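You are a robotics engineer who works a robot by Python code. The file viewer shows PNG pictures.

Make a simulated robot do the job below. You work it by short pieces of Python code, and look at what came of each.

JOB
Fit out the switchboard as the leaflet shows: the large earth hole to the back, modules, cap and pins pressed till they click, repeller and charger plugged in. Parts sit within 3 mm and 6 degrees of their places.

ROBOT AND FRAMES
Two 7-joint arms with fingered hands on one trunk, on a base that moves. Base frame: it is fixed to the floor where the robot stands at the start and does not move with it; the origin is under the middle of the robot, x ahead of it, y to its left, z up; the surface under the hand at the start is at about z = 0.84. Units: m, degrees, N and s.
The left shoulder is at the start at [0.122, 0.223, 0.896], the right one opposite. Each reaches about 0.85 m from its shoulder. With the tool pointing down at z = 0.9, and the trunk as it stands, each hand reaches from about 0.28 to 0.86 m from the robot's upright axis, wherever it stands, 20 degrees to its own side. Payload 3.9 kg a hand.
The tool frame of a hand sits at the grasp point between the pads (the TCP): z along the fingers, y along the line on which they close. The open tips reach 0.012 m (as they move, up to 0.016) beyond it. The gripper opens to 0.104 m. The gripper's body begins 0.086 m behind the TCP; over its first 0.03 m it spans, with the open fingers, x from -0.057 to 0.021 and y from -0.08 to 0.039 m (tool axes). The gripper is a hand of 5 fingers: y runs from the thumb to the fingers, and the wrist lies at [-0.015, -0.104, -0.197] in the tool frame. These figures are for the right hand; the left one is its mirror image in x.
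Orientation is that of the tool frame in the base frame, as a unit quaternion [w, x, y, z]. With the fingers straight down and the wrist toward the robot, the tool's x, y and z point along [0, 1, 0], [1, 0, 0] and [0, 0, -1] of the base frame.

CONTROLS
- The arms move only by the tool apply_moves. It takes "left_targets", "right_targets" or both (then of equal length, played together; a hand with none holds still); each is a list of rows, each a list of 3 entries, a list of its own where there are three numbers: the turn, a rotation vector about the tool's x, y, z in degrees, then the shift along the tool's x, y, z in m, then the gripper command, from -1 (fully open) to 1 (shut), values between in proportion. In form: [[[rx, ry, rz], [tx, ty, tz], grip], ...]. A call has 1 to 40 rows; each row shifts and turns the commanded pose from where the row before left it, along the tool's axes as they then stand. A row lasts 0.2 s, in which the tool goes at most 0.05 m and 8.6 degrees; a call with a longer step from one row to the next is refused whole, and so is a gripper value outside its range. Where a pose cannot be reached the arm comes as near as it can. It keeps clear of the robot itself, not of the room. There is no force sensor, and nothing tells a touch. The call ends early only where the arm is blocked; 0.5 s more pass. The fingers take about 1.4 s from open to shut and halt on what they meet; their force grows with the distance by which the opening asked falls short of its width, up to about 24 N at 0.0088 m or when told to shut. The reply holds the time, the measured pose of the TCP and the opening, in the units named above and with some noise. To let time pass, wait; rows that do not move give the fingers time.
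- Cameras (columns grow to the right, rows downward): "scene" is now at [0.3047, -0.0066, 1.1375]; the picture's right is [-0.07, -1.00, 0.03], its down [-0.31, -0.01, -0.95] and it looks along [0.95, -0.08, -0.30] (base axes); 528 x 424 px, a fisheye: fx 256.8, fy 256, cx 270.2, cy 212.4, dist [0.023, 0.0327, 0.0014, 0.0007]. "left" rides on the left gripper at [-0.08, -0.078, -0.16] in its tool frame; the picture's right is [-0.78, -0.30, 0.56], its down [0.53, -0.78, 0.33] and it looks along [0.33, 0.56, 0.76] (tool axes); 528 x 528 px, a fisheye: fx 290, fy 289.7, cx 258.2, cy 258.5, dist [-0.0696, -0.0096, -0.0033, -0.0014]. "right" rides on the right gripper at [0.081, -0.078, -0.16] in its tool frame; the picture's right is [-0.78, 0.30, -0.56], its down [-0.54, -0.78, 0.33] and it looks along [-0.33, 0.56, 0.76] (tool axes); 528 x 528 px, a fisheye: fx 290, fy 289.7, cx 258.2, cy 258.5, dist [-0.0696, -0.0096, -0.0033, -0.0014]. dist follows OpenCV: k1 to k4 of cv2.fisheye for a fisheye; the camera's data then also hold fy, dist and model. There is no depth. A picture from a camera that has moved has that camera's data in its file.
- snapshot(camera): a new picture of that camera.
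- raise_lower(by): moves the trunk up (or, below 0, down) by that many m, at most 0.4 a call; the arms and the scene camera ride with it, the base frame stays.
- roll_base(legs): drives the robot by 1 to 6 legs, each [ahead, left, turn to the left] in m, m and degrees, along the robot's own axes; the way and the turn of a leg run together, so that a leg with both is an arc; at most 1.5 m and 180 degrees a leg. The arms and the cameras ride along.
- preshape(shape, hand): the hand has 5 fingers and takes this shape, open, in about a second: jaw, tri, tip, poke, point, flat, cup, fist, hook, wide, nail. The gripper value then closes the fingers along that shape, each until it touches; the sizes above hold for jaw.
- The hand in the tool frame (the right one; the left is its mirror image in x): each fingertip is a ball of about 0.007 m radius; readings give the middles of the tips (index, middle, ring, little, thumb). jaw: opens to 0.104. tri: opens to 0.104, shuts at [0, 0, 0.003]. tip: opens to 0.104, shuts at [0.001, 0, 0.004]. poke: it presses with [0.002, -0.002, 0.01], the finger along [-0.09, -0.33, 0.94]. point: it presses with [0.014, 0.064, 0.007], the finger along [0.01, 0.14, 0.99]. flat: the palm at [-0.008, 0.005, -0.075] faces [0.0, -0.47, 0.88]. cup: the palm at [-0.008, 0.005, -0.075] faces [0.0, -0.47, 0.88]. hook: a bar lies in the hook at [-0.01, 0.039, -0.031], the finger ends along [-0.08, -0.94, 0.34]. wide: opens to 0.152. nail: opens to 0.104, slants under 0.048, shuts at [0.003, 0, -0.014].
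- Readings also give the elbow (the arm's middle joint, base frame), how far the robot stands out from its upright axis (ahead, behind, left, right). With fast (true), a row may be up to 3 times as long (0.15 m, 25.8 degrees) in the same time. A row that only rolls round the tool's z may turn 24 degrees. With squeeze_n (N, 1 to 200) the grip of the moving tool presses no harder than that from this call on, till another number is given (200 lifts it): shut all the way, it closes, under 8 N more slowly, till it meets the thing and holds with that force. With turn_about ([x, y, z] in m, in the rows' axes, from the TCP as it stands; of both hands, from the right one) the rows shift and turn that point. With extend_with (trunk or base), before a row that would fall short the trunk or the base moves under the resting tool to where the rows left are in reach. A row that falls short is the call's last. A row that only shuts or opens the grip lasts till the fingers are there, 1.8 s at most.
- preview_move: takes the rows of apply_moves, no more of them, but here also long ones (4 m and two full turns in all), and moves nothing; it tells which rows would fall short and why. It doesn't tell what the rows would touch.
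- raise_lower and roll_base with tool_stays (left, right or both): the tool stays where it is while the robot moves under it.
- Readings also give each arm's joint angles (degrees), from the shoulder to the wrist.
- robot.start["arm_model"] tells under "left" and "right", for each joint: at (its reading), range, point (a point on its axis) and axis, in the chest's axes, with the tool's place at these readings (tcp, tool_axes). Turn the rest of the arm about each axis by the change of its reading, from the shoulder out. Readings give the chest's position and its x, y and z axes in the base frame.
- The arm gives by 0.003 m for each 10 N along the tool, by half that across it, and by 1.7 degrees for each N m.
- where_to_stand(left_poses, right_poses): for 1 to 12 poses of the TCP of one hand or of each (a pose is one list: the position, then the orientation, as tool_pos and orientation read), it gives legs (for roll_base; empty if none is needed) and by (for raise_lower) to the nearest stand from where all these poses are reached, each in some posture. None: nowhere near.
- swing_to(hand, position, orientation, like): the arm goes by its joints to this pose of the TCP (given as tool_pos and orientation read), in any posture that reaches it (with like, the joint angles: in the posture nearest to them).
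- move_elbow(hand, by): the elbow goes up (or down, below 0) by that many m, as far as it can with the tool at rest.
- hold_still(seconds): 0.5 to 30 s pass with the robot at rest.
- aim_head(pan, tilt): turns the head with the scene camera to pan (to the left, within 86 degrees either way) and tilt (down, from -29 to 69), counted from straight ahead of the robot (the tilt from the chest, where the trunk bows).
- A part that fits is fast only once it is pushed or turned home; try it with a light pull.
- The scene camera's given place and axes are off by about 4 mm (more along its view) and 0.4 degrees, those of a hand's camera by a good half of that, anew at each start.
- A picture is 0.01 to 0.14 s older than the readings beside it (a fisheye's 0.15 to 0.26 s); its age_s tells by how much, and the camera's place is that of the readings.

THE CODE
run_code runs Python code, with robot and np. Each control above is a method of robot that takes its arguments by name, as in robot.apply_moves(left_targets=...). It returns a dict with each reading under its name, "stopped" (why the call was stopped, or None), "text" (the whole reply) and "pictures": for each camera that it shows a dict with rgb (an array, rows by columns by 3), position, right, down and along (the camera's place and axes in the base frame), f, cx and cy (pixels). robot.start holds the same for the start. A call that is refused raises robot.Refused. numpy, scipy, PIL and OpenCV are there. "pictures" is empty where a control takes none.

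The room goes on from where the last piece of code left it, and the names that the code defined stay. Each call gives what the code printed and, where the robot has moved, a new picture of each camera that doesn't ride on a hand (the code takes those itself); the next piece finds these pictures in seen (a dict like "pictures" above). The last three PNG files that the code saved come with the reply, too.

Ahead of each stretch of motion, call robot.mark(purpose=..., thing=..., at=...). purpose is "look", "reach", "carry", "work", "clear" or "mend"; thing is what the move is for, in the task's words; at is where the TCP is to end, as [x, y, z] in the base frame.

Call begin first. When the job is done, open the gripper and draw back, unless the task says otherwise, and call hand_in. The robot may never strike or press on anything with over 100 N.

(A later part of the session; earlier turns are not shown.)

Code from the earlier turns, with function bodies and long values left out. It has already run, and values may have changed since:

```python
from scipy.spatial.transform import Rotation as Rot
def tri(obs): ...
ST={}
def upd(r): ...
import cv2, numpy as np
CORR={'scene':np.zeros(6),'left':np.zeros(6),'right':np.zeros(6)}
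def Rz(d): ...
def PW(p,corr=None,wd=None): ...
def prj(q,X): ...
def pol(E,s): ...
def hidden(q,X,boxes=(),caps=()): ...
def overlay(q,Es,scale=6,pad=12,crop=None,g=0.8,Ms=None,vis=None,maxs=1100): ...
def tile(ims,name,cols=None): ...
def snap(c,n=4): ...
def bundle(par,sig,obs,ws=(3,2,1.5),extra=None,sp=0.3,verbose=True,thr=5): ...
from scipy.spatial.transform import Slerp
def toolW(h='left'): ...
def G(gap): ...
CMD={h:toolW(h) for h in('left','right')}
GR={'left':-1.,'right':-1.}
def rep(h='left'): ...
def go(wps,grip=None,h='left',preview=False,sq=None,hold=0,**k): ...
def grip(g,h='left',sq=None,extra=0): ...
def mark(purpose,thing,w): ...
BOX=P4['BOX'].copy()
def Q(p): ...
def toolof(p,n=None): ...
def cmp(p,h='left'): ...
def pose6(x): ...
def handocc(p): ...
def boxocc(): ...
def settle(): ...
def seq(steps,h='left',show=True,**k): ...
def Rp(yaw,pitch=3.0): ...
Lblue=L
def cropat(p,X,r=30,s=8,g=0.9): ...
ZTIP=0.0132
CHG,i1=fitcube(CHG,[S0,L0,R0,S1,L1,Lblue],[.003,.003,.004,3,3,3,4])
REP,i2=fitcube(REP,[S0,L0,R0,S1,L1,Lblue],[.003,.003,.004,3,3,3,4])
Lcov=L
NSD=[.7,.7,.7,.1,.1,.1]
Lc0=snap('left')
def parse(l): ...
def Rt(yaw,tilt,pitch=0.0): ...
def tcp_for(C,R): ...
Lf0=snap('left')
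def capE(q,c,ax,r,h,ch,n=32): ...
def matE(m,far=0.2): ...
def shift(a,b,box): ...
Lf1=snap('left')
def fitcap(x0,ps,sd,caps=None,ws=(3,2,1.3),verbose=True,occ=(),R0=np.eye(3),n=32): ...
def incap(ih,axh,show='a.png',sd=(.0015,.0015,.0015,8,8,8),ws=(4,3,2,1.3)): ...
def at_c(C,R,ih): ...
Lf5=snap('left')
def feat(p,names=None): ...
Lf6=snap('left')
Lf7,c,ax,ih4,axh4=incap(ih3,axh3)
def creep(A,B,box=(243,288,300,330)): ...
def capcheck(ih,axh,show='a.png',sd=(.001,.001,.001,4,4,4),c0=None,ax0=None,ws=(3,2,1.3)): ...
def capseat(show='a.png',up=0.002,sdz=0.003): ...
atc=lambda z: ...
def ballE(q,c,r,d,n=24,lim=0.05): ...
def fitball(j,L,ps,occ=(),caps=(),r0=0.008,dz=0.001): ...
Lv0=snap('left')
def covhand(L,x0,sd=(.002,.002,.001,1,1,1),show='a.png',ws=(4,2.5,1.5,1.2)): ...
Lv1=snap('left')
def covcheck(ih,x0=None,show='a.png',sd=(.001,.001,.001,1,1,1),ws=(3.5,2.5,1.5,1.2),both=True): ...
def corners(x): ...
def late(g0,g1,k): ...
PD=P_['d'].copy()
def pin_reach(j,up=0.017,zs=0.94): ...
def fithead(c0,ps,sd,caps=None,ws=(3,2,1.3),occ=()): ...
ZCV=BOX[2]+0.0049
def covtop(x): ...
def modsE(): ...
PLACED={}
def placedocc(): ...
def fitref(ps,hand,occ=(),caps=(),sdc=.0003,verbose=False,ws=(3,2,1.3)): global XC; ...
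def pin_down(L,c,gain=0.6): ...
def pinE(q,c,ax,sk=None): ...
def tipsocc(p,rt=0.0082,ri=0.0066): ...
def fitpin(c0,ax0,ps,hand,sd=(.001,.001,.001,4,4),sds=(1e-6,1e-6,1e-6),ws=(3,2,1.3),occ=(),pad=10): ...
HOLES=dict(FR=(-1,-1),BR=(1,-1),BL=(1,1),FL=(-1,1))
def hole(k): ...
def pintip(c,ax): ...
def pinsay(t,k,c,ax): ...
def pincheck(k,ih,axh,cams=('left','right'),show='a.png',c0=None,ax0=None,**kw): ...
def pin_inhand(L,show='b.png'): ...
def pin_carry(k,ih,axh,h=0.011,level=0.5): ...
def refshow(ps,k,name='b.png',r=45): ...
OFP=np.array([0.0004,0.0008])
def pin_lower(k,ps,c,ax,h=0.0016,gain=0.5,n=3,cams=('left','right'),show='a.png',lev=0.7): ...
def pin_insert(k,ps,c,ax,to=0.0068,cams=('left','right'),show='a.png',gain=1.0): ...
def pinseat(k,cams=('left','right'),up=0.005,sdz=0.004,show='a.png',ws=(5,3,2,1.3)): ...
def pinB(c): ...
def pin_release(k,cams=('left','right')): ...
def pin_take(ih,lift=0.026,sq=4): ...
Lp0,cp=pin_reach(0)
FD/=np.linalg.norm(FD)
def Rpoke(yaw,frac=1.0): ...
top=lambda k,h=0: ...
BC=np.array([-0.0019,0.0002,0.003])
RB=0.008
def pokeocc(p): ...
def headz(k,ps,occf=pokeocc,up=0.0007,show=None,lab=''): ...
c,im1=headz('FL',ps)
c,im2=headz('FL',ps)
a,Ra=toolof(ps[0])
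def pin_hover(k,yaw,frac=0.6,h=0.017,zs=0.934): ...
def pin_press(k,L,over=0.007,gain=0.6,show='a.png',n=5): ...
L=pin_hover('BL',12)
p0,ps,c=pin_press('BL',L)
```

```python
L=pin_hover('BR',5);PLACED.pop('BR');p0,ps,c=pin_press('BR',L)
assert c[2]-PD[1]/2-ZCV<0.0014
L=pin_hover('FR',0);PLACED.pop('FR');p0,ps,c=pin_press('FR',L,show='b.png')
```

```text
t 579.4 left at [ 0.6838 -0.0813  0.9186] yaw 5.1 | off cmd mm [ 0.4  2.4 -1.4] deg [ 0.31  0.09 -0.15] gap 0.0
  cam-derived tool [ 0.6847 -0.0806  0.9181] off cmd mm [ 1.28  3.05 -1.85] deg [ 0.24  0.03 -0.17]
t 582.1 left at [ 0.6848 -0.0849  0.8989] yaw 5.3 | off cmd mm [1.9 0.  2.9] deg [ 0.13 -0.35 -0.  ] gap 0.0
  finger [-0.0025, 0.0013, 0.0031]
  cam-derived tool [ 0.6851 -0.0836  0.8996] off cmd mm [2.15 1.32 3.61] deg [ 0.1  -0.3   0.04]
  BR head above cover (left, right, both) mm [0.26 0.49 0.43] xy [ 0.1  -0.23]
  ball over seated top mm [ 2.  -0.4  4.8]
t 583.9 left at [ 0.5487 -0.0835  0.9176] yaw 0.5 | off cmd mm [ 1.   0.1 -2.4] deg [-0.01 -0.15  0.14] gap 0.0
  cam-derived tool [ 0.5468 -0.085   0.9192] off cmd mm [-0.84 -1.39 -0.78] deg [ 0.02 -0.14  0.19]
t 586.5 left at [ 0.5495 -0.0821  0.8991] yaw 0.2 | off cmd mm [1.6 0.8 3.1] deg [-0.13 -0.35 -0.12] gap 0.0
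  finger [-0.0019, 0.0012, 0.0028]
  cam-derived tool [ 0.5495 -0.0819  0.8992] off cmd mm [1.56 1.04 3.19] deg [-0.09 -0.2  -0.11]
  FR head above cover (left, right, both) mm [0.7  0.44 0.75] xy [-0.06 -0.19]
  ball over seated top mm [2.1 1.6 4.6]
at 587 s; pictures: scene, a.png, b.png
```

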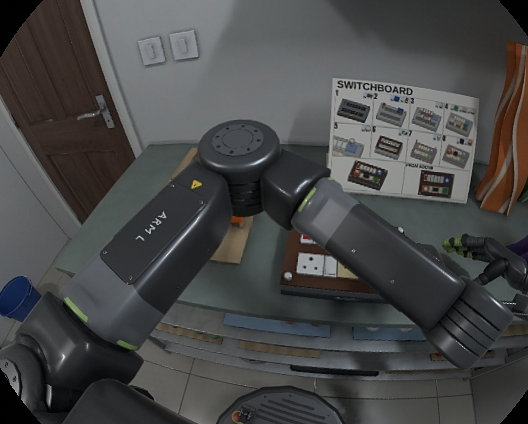

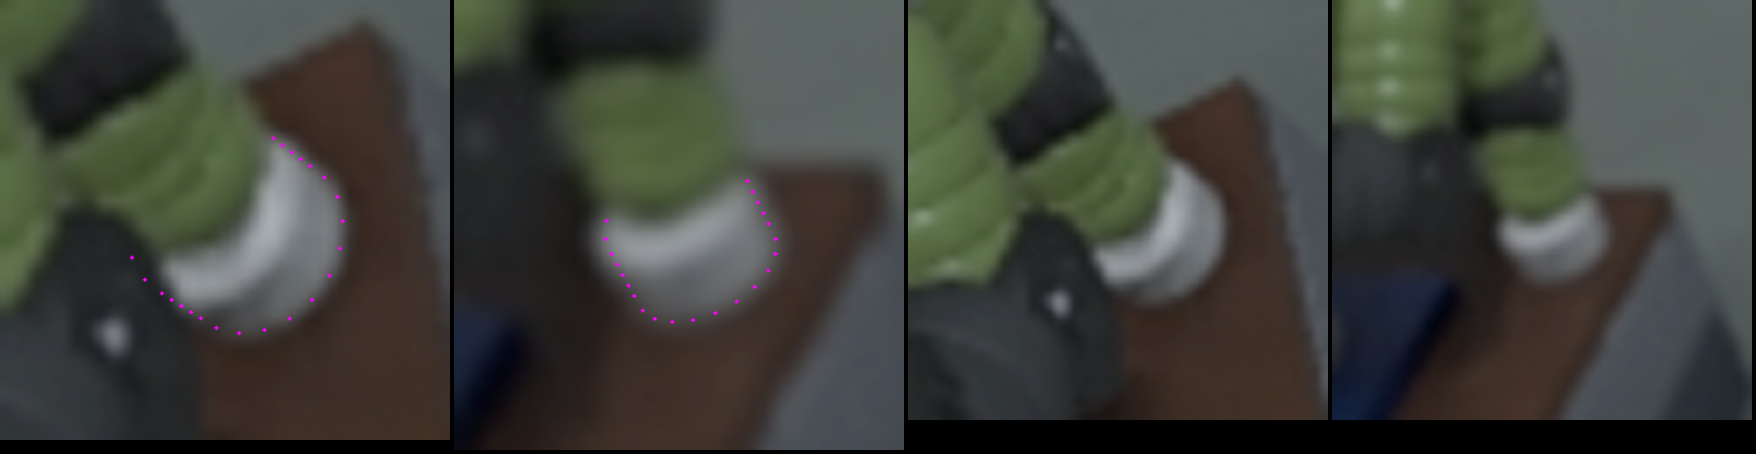

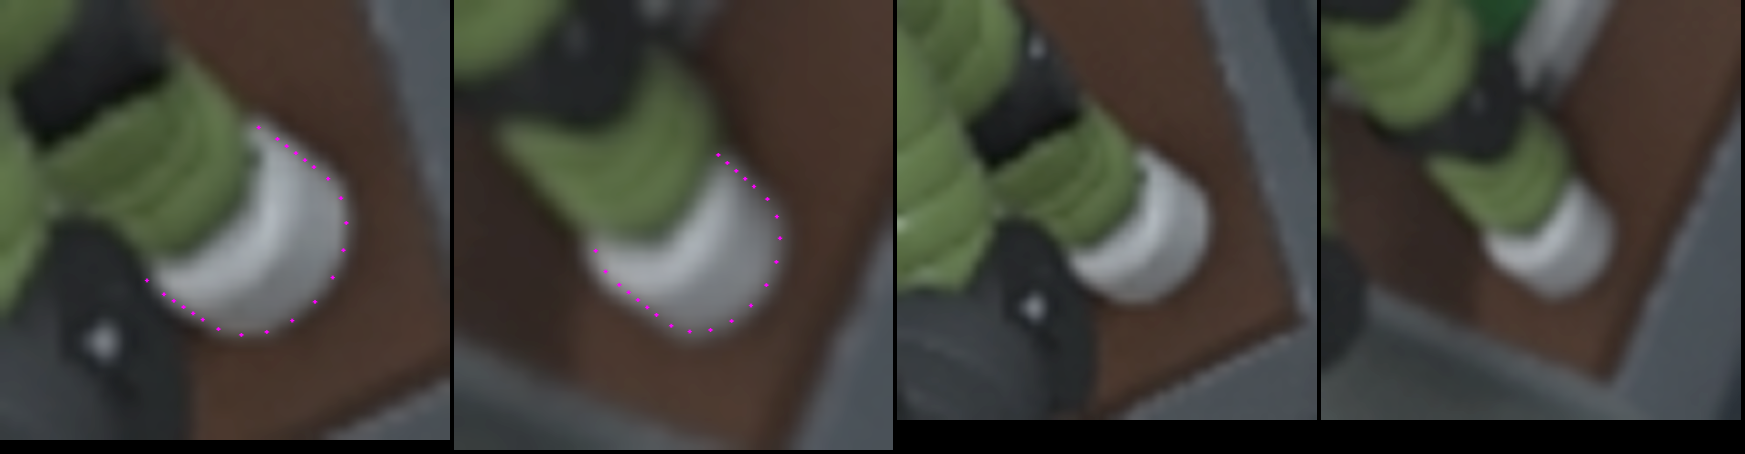

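```python
def press_report(k,show):
    ps=[snap('left'),snap('right')];fitref(ps,ps[0]);cmp(ps[0]);PLACED.pop(k,None);c,ims=headz(k,ps);a,Ra=toolof(ps[0]);T=np.array(ST['left_fingertips'][0])
    print('  ball over seated top mm',((a+Ra@T-top(k))*1e3).round(1));tile(ims+[cropat(p_,hole(k)+[0,0,0.008],30,7,0.8) for p_ in ps],show);PLACED[k]=pinB(c);return c
p1=p0+[-0.0032,-0.0012,0]
mark('work','pin',p1)
seq([(p0+[-0.001,0,0.005],None,2),(p1+[0,0,0.004],None,1),(p1-[0,0,0.0072],None,3)],show=False);settle();rep();c=press_report('FR','a.png')
```

```text
t 588.7 left at [ 0.5437 -0.0848  0.9026] yaw 0.1 | off cmd mm [-1.  -0.6  6.8] deg [-0.27 -0.37 -0.29] gap 0.0
  cam-derived tool [ 0.5433 -0.0834  0.9027] off cmd mm [-1.48  0.78  6.92] deg [-0.28 -0.47 -0.19]
  FR head above cover (left, right, both) mm [-0.39 -0.   -0.06] xy [-0.03 -0.16]
  ball over seated top mm [-4.8 -0.1  7.1]
at 589 s; pictures: scene, a.png
```

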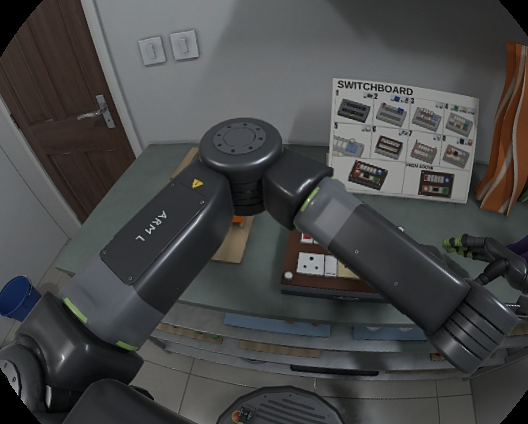

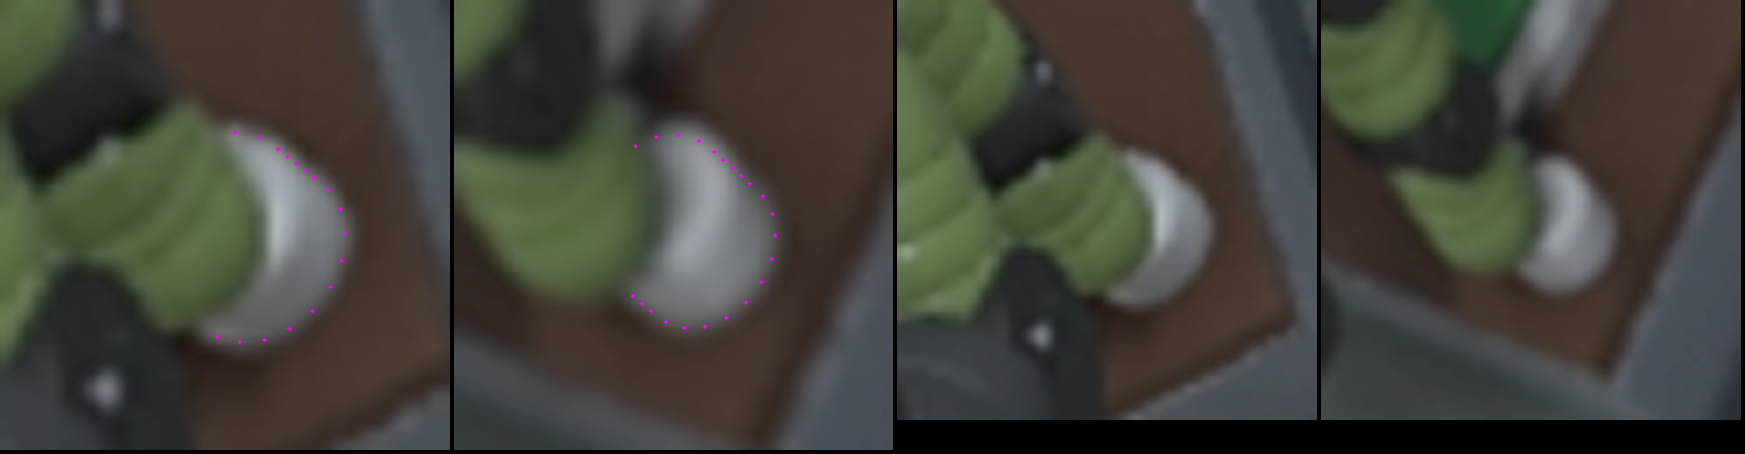

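```python
L=pin_hover('BR',3,h=0.008,zs=0.926)
a,Ra=toolof(L);p,R=CMD['left'];off=a-p;d=top('BR')+[-0.003,0,RB]-(a+Ra@BC);d[:2]-=0.5*(OFP-off[:2]);d[2]+=off[2];print(d*1e3);p0=p+d
seq([(p0+[0,0,0.004],None,1),(p0-[0,0,0.0072],None,3)],show=False);settle();rep();c=press_report('BR','a.png')
```

```text
t 590.7 left at [ 0.6807 -0.0825  0.9085] yaw 3.1 | off cmd mm [-2.8  1.1 -2.5] deg [ 0.23 -0.17 -0.21] gap 0.0
  cam-derived tool [ 0.6818 -0.0831  0.9084] off cmd mm [-1.71  0.54 -2.62] deg [ 0.15 -0.19 -0.12]
[-1.5941 -0.6833 -7.9978]
t 592.7 left at [ 0.683  -0.0849  0.9021] yaw 3.4 | off cmd mm [ 1.1 -0.5  6.3] deg [-0.35 -0.76 -0.02] gap 0.0
  cam-derived tool [ 0.6818 -0.0838  0.9031] off cmd mm [-0.17  0.47  7.3 ] deg [-0.39 -0.8  -0.2 ]
  BR head above cover (left, right, both) mm [0.51 0.47 0.48] xy [ 0.06 -0.17]
  ball over seated top mm [-3.4 -0.7  8.1]
at 593 s; pictures: scene, a.png
```

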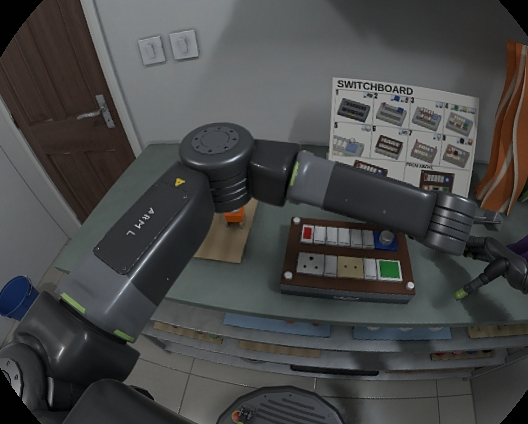

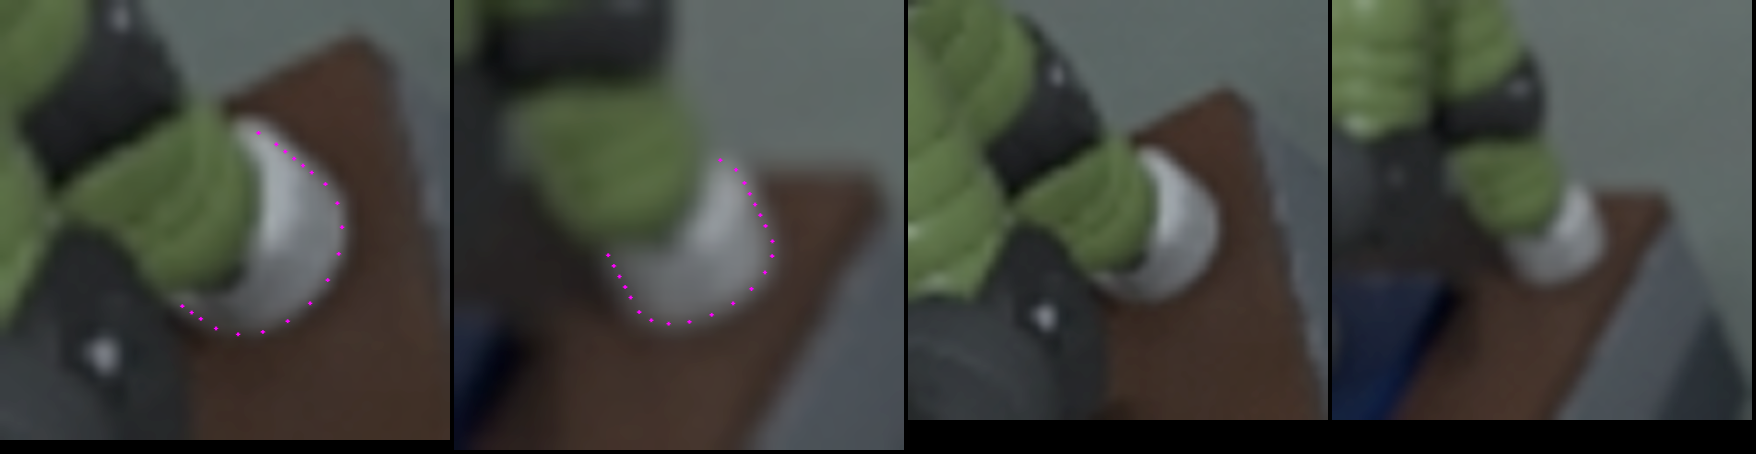

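```python
Rv=Rp(0,0.5);OFFQ=np.array([0.0006,0.0010,-0.0002])
atp=lambda k,z:np.array([*hole(k)[:2],z])-OFFQ
p,R=CMD['left'];mark('work','pin',atp('BR',ZCV+ZTIP))
go([(p+[0,0,0.018],R),(atp('BR',ZCV+ZTIP+0.022),Rv)],rnd=0.006)
upd(robot.preshape(shape='tip',hand='left'));GR['left']=-1
def pin_pull(k,show='a.png'):
    z0=ZCV+ZTIP
    grip(G(0.006),sq=4);t0=toolW()[0];settle();T0=ST['left_fingertips']
    p=CMD['left'][0];seq([(p+[0,0,0.003],None,2)],show=False);settle();rep();T=ST['left_fingertips'];print('  hand rose mm %.1f'%((toolW()[0][2]-t0[2])*1e3),'tips',T0[0],T0[4],T[0],T[4])
    ps=[snap('left'),snap('right')];fitref(ps,ps[0]);cmp(ps[0]);PLACED.pop(k,None);c,ims=headz(k,ps,occf=tipsocc);PLACED[k]=pinB(c)
    tile(ims+[cropat(p_,hole(k)+[0,0,0.008],30,7,0.8) for p_ in ps],show);return c
seq([(None,G(0.028),1)],show=False);print(ST['left_fingertips'])
T=np.array(ST['left_fingertips']);assert T[0,1]<0.03 and T[4,1]>-0.03
seq([(atp('BR',ZCV+ZTIP-0.0003),None,4)],show=False)
c=pin_pull('BR')
```

```text
t 593.9 left at [ 0.6836 -0.0853  0.9191] yaw -0.3 | off cmd mm [-1.   1.3 -0.5] deg [-0.05 -0.18 -0.35] gap 0.0
[[0.0002, 0.0197, 0.0044], [0.0088, -0.0037, -0.0485], [0.0248, -0.0066, -0.0562], [0.036, -0.008, -0.0619], [0.0003, -0.0212, 0.0029]]
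t 599.5 left at [ 0.6849 -0.086   0.8969] yaw -0.2 | off cmd mm [ 0.3  0.6 -0.4] deg [-0.11 -0.27 -0.19] gap 0.0082
t 601.3 left at [ 0.6846 -0.0853  0.8988] yaw -0.3 | off cmd mm [-0.   1.4 -1.5] deg [ 0.02 -0.09 -0.28] gap 0.0078
  hand rose mm 1.9 tips [-0.0004, 0.0115, 0.0041] [0.0004, -0.0096, 0.0022] [-0.0007, 0.0083, 0.0029] [0.0004, -0.0078, 0.0022]
  cam-derived tool [ 0.6852 -0.086   0.8996] off cmd mm [ 0.66  0.62 -0.67] deg [-0.11 -0.31 -0.27]
  BR head above cover (left, right, both) mm [0.68 0.65 0.75] xy [ 0.29 -0.31]
at 601 s; pictures: scene, a.png
```

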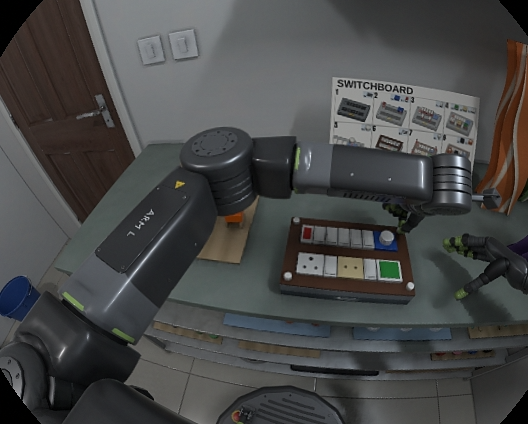

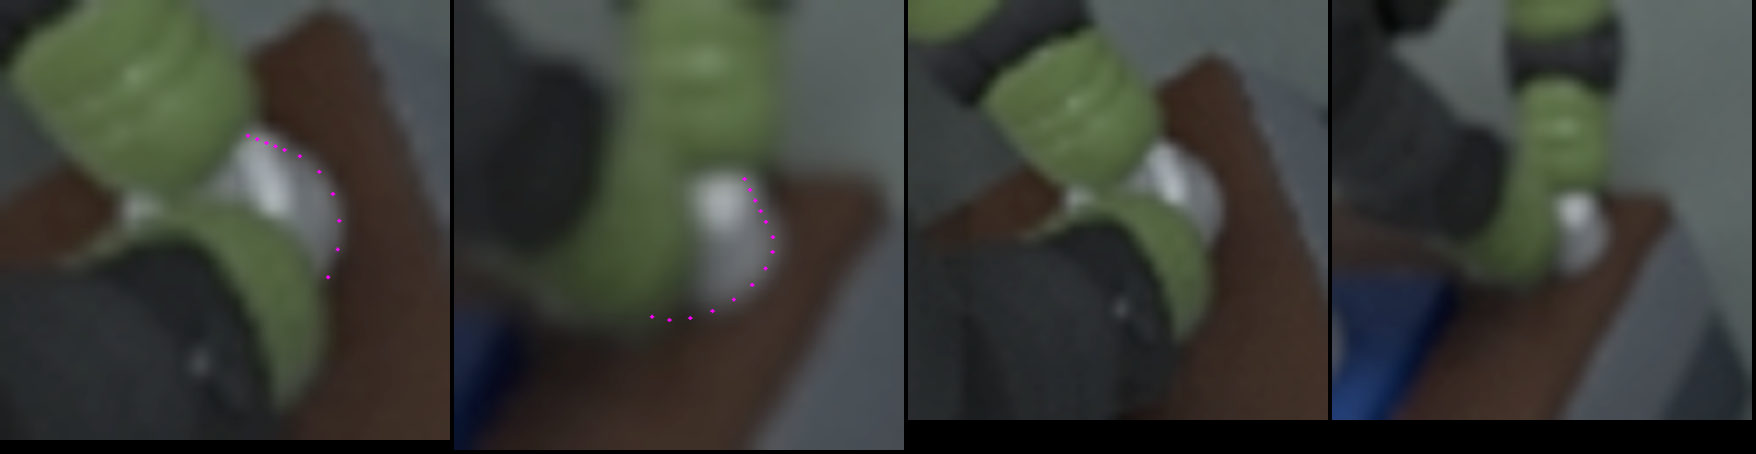

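```python
ps=[snap('left',8),snap('right',8),snap('scene',8)];PL=dict(PLACED);fitref(ps,ps[0],verbose=True);ims=[]
for k in HOLES:
    h=np.r_[(BOX[:3]+Rz(BOX[3])@np.array([HOLES[k][0]*0.068,HOLES[k][1]*0.113,0]))[:2],ZCV];res=[]
    for p_ in ps:
        q=Q(p_);caps=tipsocc(ps[0])+(handocc(ps[0]) if k!='BR' else [])
        if hidden(q,(h+[0,0,0.004])[None],[],caps)[0] and k!='BR': res.append(None);continue
        c,im=fithead(h+[0,0,PD[1]/2+0.0005],[p_],[.00005,.00005,.002],caps=[caps],occ=boxocc(),ws=(3,2,1.3));res.append(round((c[2]-PD[1]/2-ZCV)*1e3,2));ims.append(cv2.resize(im[0],(300,300)))
    print(k,res)
tile(ims,'a.png',6)
```

```text
ref pts [171, 200, 223] med [0.17, 0.18, 0.16] cover off [-0.17  0.7 ] -0.31
FR [np.float64(0.25), np.float64(0.47), np.float64(0.8)]
BR [np.float64(0.56), np.float64(0.48), np.float64(0.19)]
BL [None, np.float64(0.79), np.float64(0.96)]
FL [np.float64(0.89), np.float64(0.95), np.float64(0.69)]
at 601 s; pictures: a.png
```

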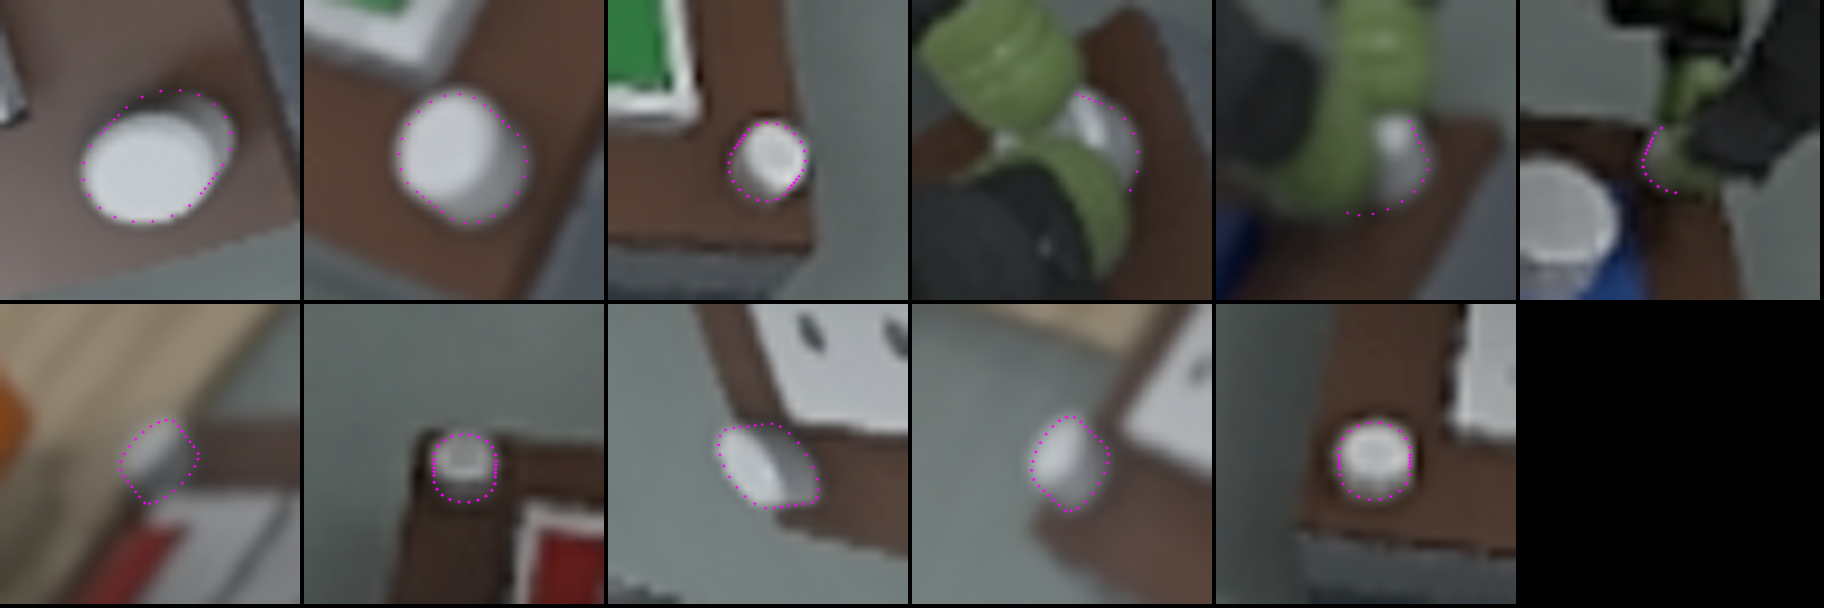

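```python
REP0=np.array([0.6848,0.283,0.86]);REP1=REP0+[0.0137,0.0012,0];CH1=np.array([0.8204+0.0139,0.3156+0.001,0.86])
ims=[np.rot90(cropat(Lf0,REP0,42,7,0.6),-1),np.rot90(cropat(Lf1,REP0,42,7,0.6),-1),np.rot90(cropat(Lf6,REP1,42,7,0.6),-1)]
tile([np.ascontiguousarray(i) for i in ims],'a.png')
ims=[cropat(Lf5,CH1,26,11,0.55),cropat(Lf7,CH1,26,11,0.55),cropat(Lv1,CH1,40,7,0.55),cropat(Lp0,CH1,30,9,0.55),cropat(Lblue,CH1-[0.0139,0,0],34,8,0.55),cropat(Lc0,CH1-[0.0139,0,0],26,11,0.55)]
tile(ims,'b.png',3);print(CHG,REP)
for n in ['Lf0','Lf1','Lf6']: print(n,Q(globals()[n])['position'])
```

```text
[ 0.8204  0.3156  0.9038  0.9819 22.9354 36.9176 38.7532] [ 0.6848  0.283   0.888   1.0804 40.7991 38.8663 21.3024]
Lf0 [0.5406 0.2257 0.9264]
Lf1 [0.5374 0.2281 0.8998]
Lf6 [0.5319 0.2423 0.9067]
at 601 s; pictures: a.png, b.png
```

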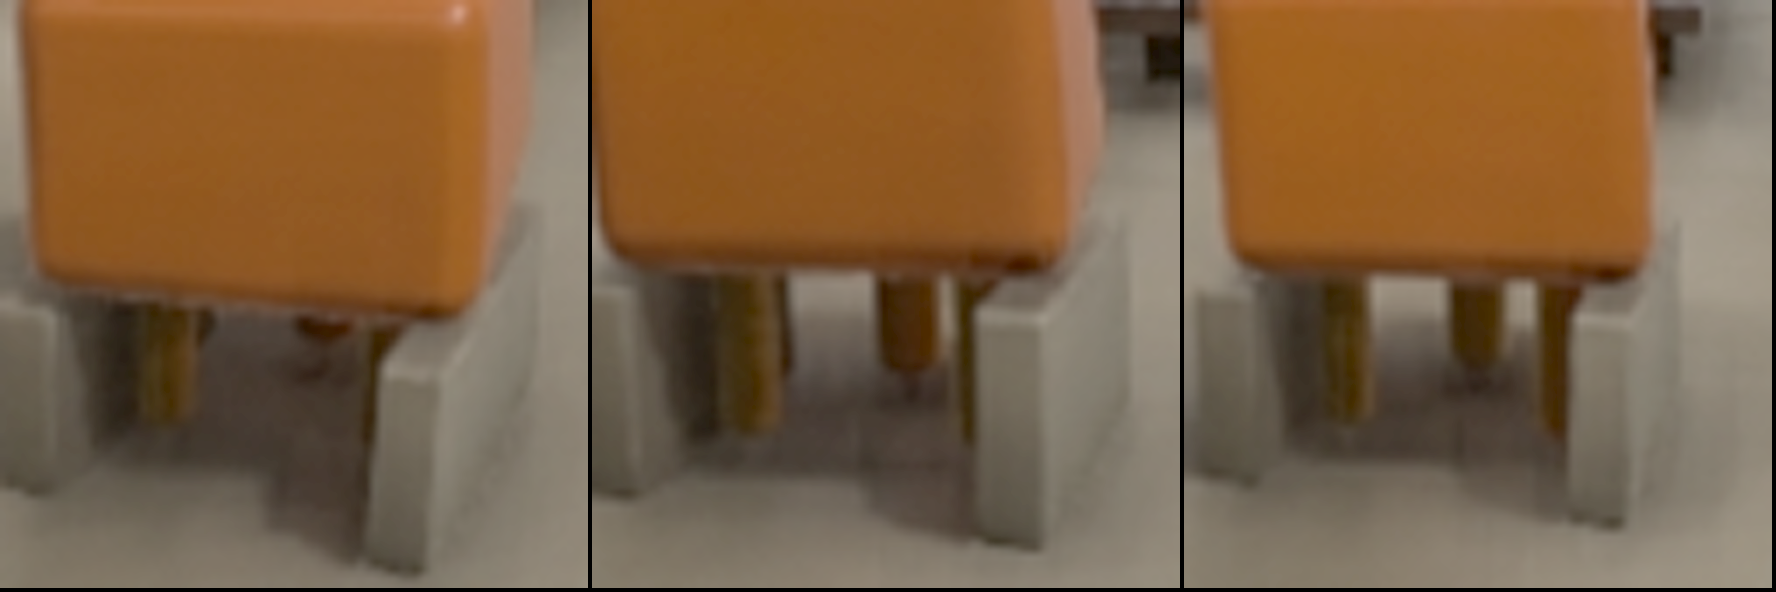

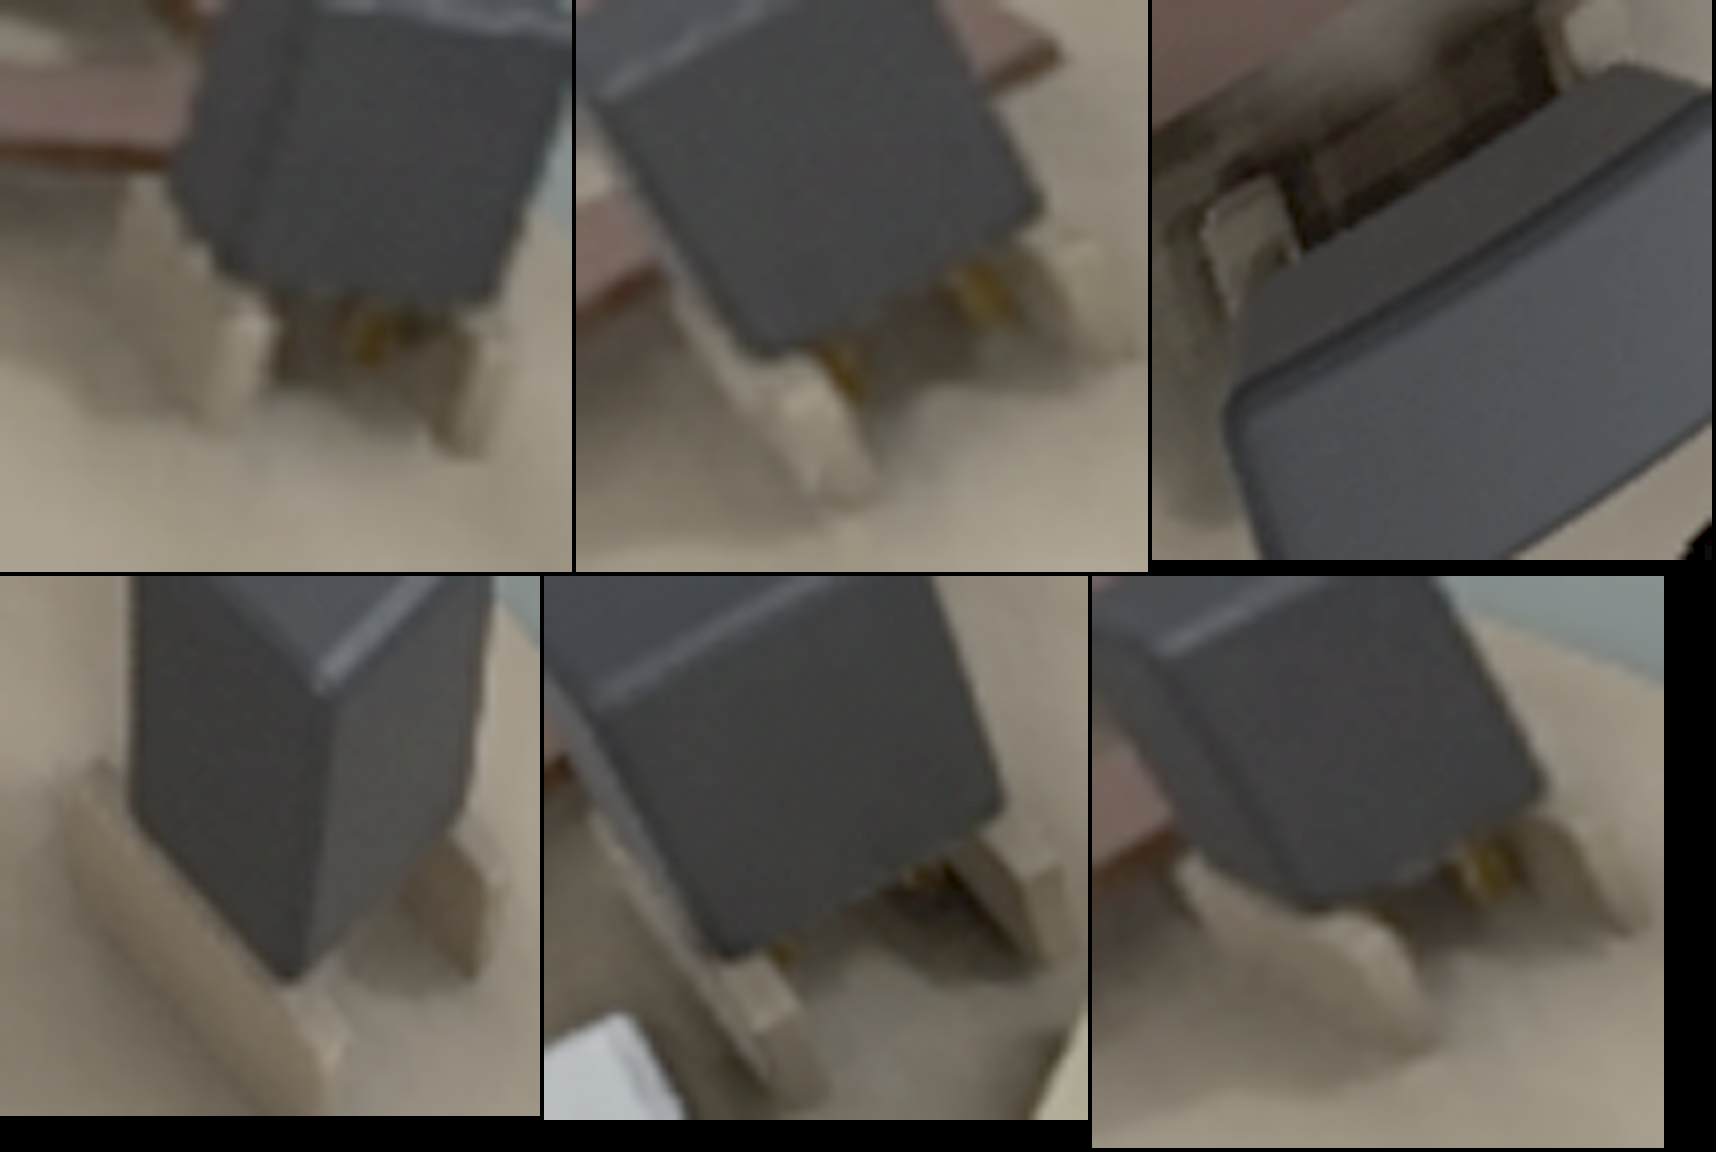

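```python
def rboxE(q,t,R,d,n=7):
    """outline of a rounded box; t: middle of its underside, d=(lx,ly,h,r)"""
    lx,ly,h,r=d;c=t+R[:,2]*h/2;hs=np.array([lx,ly,h])/2-r;Es=[];V=[]
    for i in range(3):
        j,k=(i+1)%3,(i+2)%3
        for a in(-1,1):
            for b in(-1,1):
                s=np.linspace(-0.85,0.85,n);X=c+np.outer(s*hs[i],R[:,i])+a*hs[j]*R[:,j]+b*hs[k]*R[:,k]
                v=q['position']-X;v/=np.linalg.norm(v,axis=1)[:,None];nn=np.cross(R[:,i],v);nn/=np.linalg.norm(nn,axis=1)[:,None]
                nn*=np.sign(nn@(a*R[:,j]+b*R[:,k])+1e-9)[:,None];ok=(nn@(a*R[:,j])>0.02)&(nn@(b*R[:,k])>0.02)
                Es.append(np.c_[X+r*nn,np.tile(R[:,i],(n,1))]);V.append(ok)
    return pol(np.vstack(Es),0),np.concatenate(V)
def plugB(t,R,d): return [(t+R[:,2]*d[2]/2,R,np.array(d[:3])/2-d[3]*0.45)]
def prongE(q,t,R,P,Lp):
    Es=[];V=[]
    for x,y,r in P:
        E,v=capE(q,t+R@np.array([x,y,-Lp/2]),-R[:,2],r,Lp,0.0009,n=10);v[:10]=False;Es.append(E);V.append(v)
    return np.vstack(Es),np.concatenate(V)
def incyl(q,X,c,ax,r,h):
    d=q['position']-X;d/=np.linalg.norm(d,axis=1)[:,None];o=np.zeros(len(X),bool)
    for s in np.arange(-0.05,0.06,0.0007):
        Y=X+d*s-c;z=Y@ax;o|=(np.abs(z)<h/2)&(np.linalg.norm(Y-z[:,None]*ax,axis=1)<r)
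    return o
def prongs(k,g): return [(g[0],-g[1],g[2]),(g[0],g[1],g[2])]+([(g[4],0,g[5])] if k=='rep' else [])
def plugE(k,q,x,d,g,dm=None,withp=True):
    t,R=pose6(x);E,v=rboxE(q,t,R,d);Es=[E];f=[lambda:v&(~incyl(q,E[:,:3],t+R[:,2]*(d[2]+dm[1]/2),R[:,2],dm[0]+0.0008,dm[1]+0.001) if k=='rep' else True)]
    if withp:
        E2,v2=prongE(q,t,R,prongs(k,g),g[3]);Es.append(E2);f.append(lambda:v2&~hidden(q,E2[:,:3],[(c_,R_,h_+0.0012) for c_,R_,h_ in plugB(t,R,d)],[]))
    if k=='rep':
        E3,v3=capE(q,t+R[:,2]*(d[2]+dm[1]/2),R[:,2],*dm,n=28);Es.append(E3);f.append(lambda:v3)
    return np.vstack(Es),lambda:np.concatenate([g_() for g_ in f])
def rails(x,ly,ln): return [(x[:3]+Rz(x[3])@np.array([0,s*ly,-0.0085]),Rz(x[3]),np.array([ln/2,0.003,0.0088])) for s in(-1,1)]
def fitplug0(k,x0,d0,g0,dm0,ps,moved,sdg,rl,ws=(4,3,2,1.5,1.2)):
    par={'x':list(x0),'m':[0.0137,0.0012,-0.4],'d':list(d0),'g':list(g0),'dm':list(dm0)};sig={'x':[.002,.002,.001,1.5,.01,.01],'m':[.001,.001,.5],'d':[.0015,.0015,.0015,.0006],'g':list(sdg),'dm':[.0015,.0015,.001]};obs=[]
    for i,p in enumerate(ps):
        par['n%d'%i]=[0]*6;sig['n%d'%i]=NSD;q0=Q(dict(p,n=0));caps=handocc(p)
        xf=lambda P_,i=i:P_['x']-(0 if moved[i] else 1)*np.array([P_['m'][0],P_['m'][1],0,P_['m'][2],0,0])
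        ef=lambda P_,q0=q0,xf=xf:plugE(k,q0,xf(P_),P_['d'],P_['g'],P_['dm'])
        obs.append(((lambda P_,p=p,i=i:PW(p,CORR[p['cam']]+P_['n%d'%i])),(lambda P_,ef=ef:ef(P_)[0]),(lambda P_,q,E,ef=ef,xf=xf,caps=caps:ef(P_)[1]()&~hidden(q,E[:,:3],rails(xf(P_),*rl),caps)),0.5))
    P_,SD,Ms,rs=bundle(par,sig,obs,ws=ws,thr=3)
    for n_ in ('x','m','d','g','dm'): print(n_,(P_[n_]*1e3).round(2),(SD[n_]*1e3).round(2))
    return P_,[overlay(o[0](P_),o[1](P_),vis=[o[2](P_,o[0](P_),o[1](P_))],scale=7,maxs=460,pad=6) for o in obs]
Prep,ims=fitplug0('rep',[0.6985,0.2842,0.865,0.7,0,0],[0.042,0.040,0.024,0.002],[-0.0085,0.0105,0.0022,0.014,0.0112,0.003],[0.0155,0.008,0.002],[Lf0,Lf1,Lf6,Lf5,Lf7,Lcov,Lc0],[0,0,1,1,1,0,0],[.001,.0005,.0005,.002,.001,.0005],(0.0185,0.056))
tile(ims,'a.png',4)
```

```text
n/med: [(60, 0.18), (86, 0.26), (89, 0.32), (38, 0.24), (71, 0.21), (23, 0.33), (34, 0.31)]
x [ 701.31  285.84  865.52 6111.55    0.64    0.36] [  0.59   0.46   0.39 338.42   9.99   9.99]
m [  14.27    1.75 -456.72] [  0.58   0.55 354.13]
d [41.13 38.14 25.19  2.31] [0.38 0.23 0.18 0.37]
g [-9.3  10.52  1.8  14.62 10.72  2.96] [0.4  0.1  0.09 0.22 0.55 0.19]
dm [14.71  5.23  0.07] [0.08 0.14 0.54]
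at 601 s; pictures: a.png
```

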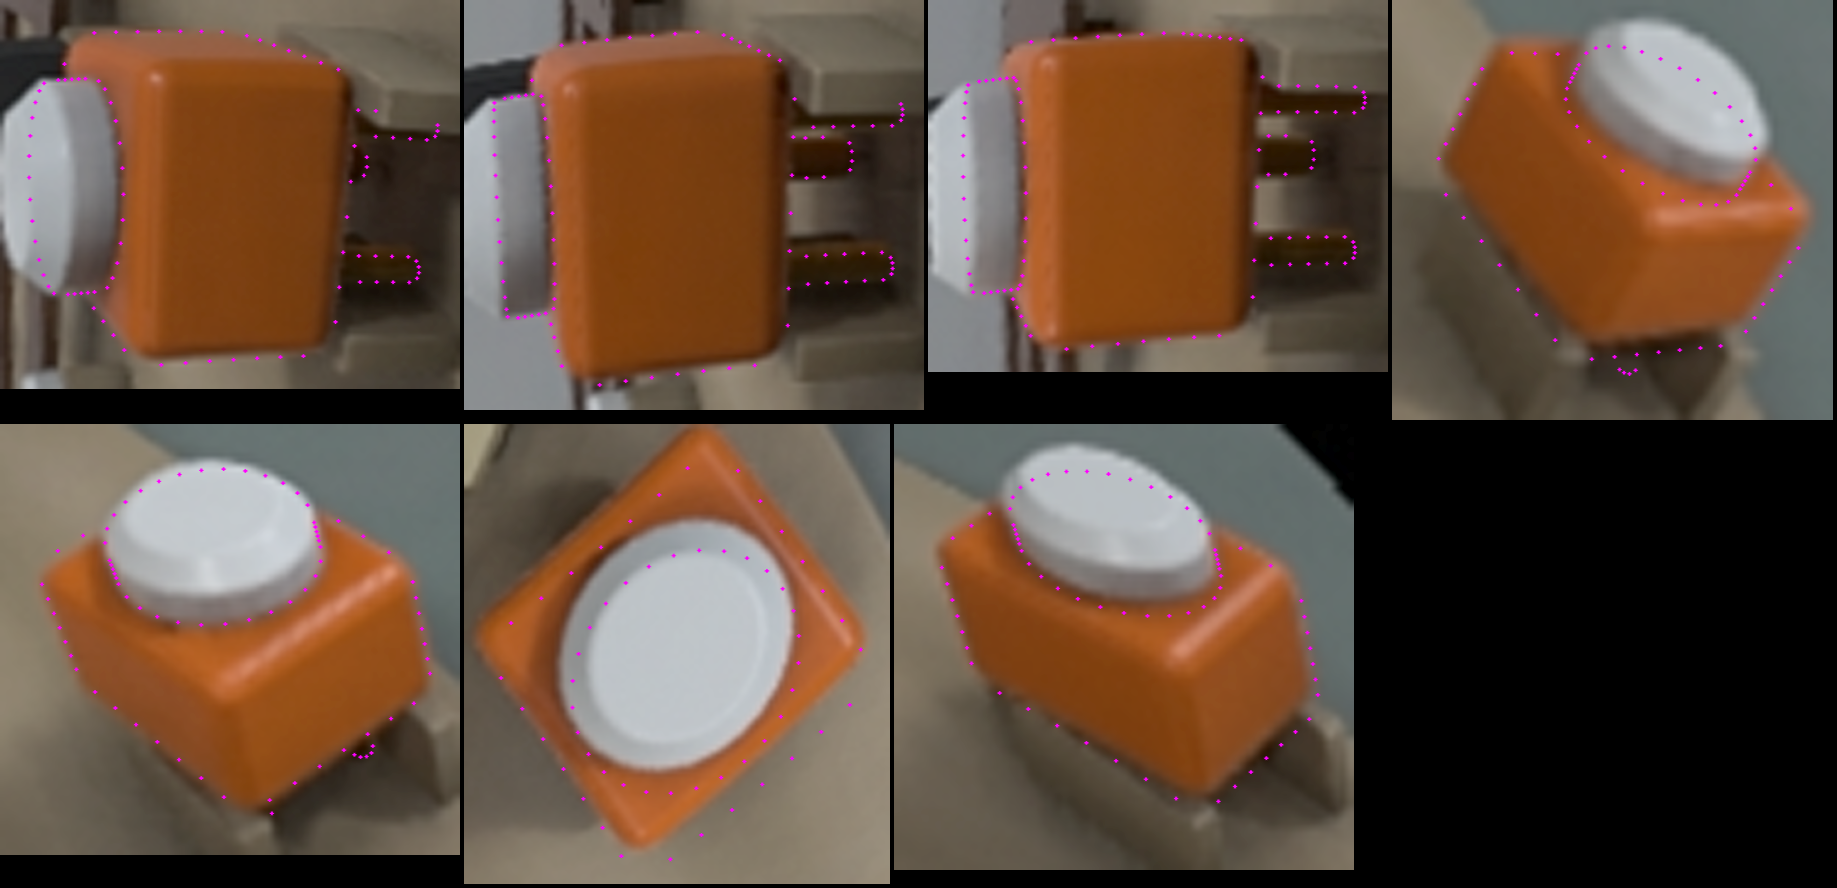

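```python
def domec(p,X,r=30):
    q=Q(dict(p,n=0));uv=prj(q,X).round().astype(int);x0,y0=max(0,uv[0]-r),max(0,uv[1]-r);im=p['rgb'][y0:uv[1]+r,x0:uv[0]+r].astype(float)
    m=(im.min(2)>0.86*np.percentile(im.min(2),97));n_,lab=cv2.connectedComponents(m.astype(np.uint8));k=np.argmax([(lab==i).sum() if i else 0 for i in range(n_)]);yy,xx=np.nonzero(lab==k);return q,np.array([xx.mean()+x0,yy.mean()+y0])
D0=REP0+[0,0,0.038];D1=REP1+[0,0,0.038]
print(tri([domec(Lcov,D0),domec(Lc0,D0,20),domec(Lblue,D0)]));print(tri([domec(Lf5,D1,20),domec(Lf7,D1,20),domec(snap('scene'),D1,9)]))
```

```text
(array([0.6888, 0.2827, 0.8965]), [array([-1.4, -0.1]), array([-0.1,  0.4]), array([ 1.7, -0.1])])
(array([0.7118, 0.2781, 0.8951]), [array([-2.9, -3. ]), array([-0.1, -7.2]), array([-0.6,  3.7])])
at 601 s; pictures: none, as the robot has not moved
```

```python
def domeE(q,c,ax,r,h1,h2,r2,n=28):
    """cylinder (r,h1) with a cone on top (to r2 over h2); c: middle of its foot"""
    e1=np.cross(ax,[0.2,1,0]);e1/=np.linalg.norm(e1);e2=np.cross(ax,e1);a=(np.arange(n)+0.5)/n*2*np.pi
    rad=np.cos(a)[:,None]*e1+np.sin(a)[:,None]*e2;tg=-np.sin(a)[:,None]*e1+np.cos(a)[:,None]*e2;nc=rad*h2+ax*(r-r2);nc/=np.linalg.norm(nc,axis=1)[:,None]
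    vw=lambda X:(q['position']-X)/np.linalg.norm(q['position']-X,axis=1)[:,None];dot=lambda A,B:(A*B).sum(-1)
    X0=c+r*rad;X1=X0+ax*h1;X2=c+r2*rad+ax*(h1+h2)
    return pol(np.vstack([np.c_[X0,tg],np.c_[X1,tg],np.c_[X2,tg]]),0),np.r_[dot(vw(X0),rad)>0.12,(dot(vw(X1),rad)<-0.05)&(dot(vw(X1),nc)>0.12),(dot(vw(X2),nc)<-0.05)&(dot(vw(X2),ax)>0.03)]
def plugE(k,q,x,d,g,dm=None,withp=True):
    t,R=pose6(x);E,v=rboxE(q,t,R,d);Es=[E];f=[lambda:v&(~incyl(q,E[:,:3],t+R[:,2]*(d[2]+(dm[1]+dm[2])/2),R[:,2],dm[0]+0.0008,dm[1]+dm[2]+0.001) if k=='rep' else True)]
    if withp:
        E2,v2=prongE(q,t,R,prongs(k,g),g[3]);Es.append(E2);f.append(lambda:v2&~hidden(q,E2[:,:3],[(c_,R_,h_+0.0012) for c_,R_,h_ in plugB(t,R,d)],[]))
    if k=='rep':
        E3,v3=domeE(q,t+R[:,2]*d[2],R[:,2],*dm);Es.append(E3);f.append(lambda:v3)
    return np.vstack(Es),lambda:np.concatenate([g_() for g_ in f])
def fitplug0(k,x0,d0,g0,dm0,ps,moved,sdg,rl,ws=(4,3,2,1.5,1.2),sdy=1.0):
    par={'x':list(x0),'m':[0.0137,0.0012,-0.4],'d':list(d0),'g':list(g0),'dm':list(dm0)};sig={'x':[.002,.002,.001,sdy,.01,.01],'m':[.001,.001,.4],'d':[.0015,.0015,.0015,.0006],'g':list(sdg),'dm':[.0007]*4};obs=[]
    for i,p in enumerate(ps):
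        par['n%d'%i]=[0]*6;sig['n%d'%i]=NSD;q0=Q(dict(p,n=0));caps=handocc(p)
        xf=lambda P_,i=i:P_['x']-(0 if moved[i] else 1)*np.array([P_['m'][0],P_['m'][1],0,P_['m'][2],0,0])
        ef=lambda P_,q0=q0,xf=xf:plugE(k,q0,xf(P_),P_['d'],P_['g'],P_['dm'])
        obs.append(((lambda P_,p=p,i=i:PW(p,CORR[p['cam']]+P_['n%d'%i])),(lambda P_,ef=ef:ef(P_)[0]),(lambda P_,q,E,ef=ef,xf=xf,caps=caps:ef(P_)[1]()&~hidden(q,E[:,:3],rails(xf(P_),*rl),caps)),0.5))
    P_,SD,Ms,rs=bundle(par,sig,obs,ws=ws,thr=3)
    for n_ in ('x','m','d','g','dm'): print(n_,(P_[n_]*1e3).round(2),(SD[n_]*1e3).round(2))
    return P_,[overlay(o[0](P_),o[1](P_),vis=[o[2](P_,o[0](P_),o[1](P_))],scale=7,maxs=460,pad=6) for o in obs]
Prep,ims=fitplug0('rep',[0.7025,0.284,0.865,0.7,0,0],[0.042,0.040,0.026,0.002],[-0.0085,0.0105,0.002,0.0145,0.0112,0.003],[0.015,0.005,0.003,0.012],[Lf0,Lf1,Lf6,Lf5,Lf7,Lcov,Lc0,Lblue],[0,0,1,1,1,0,0,0],[.001,.0005,.0005,.002,.001,.0005],(0.0185,0.056),ws=(6,5,4,3,2,1.5,1.2))
tile(ims,'a.png',4)
Pchg,ims=fitplug0('chg',[0.8343,0.3166,0.8645,0.6,0,0],[0.024,0.038,0.040,0.002],[0,0.0095,0.002,0.0145,0,0],[0.015,0.005,0.003,0.012],[Lv1,Lv0,Lp0,Lf5,Lf7,Lcov,Lc0,Lblue],[1,1,1,1,1,0,0,0],[.001,.0005,.0005,.002,1e-6,1e-6],(0.0175,0.04),ws=(5,4,3,2,1.5,1.2))
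tile(ims,'b.png',4)
```

```text
n/med: [(76, 0.2), (73, 0.23), (69, 0.17), (57, 0.22), (53, 0.13), (46, 0.14), (40, 0.13), (51, 0.13)]
x [ 703.11  285.35  865.1  6265.52    0.11   -0.25] [  0.57   0.46   0.38 320.01   9.99   9.99]
m [  13.39    1.25 -867.55] [  0.55   0.53 306.04]
d [40.96 38.71 26.39  2.75] [0.24 0.21 0.16 0.36]
g [-7.83  9.67  0.12 15.03 11.19  2.74] [0.39 0.09 0.08 0.23 0.56 0.2 ]
dm [14.85  5.65  3.5  11.39] [0.09 0.37 0.37 0.34]
n/med: [(26, 0.1), (33, 0.14), (23, 0.08), (46, 0.11), (50, 0.19), (39, 0.18), (50, 0.11), (41, 0.15)]
x [832.86 314.15 864.77 517.45  -0.18  -0.38] [  0.41   0.37   0.5  365.     9.99   9.99]
m [  14.01   -0.36 -473.07] [  0.63   0.53 353.25]
d [23.57 37.32 41.61  2.85] [0.27 0.19 0.33 0.37]
g [-0.11  9.19  2.43 14.08  0.   -0.  ] [0.53 0.19 0.19 0.54 0.   0.  ]
dm [15.  5.  3. 12.] [0.7 0.7 0.7 0.7]
at 601 s; pictures: a.png, b.png
```

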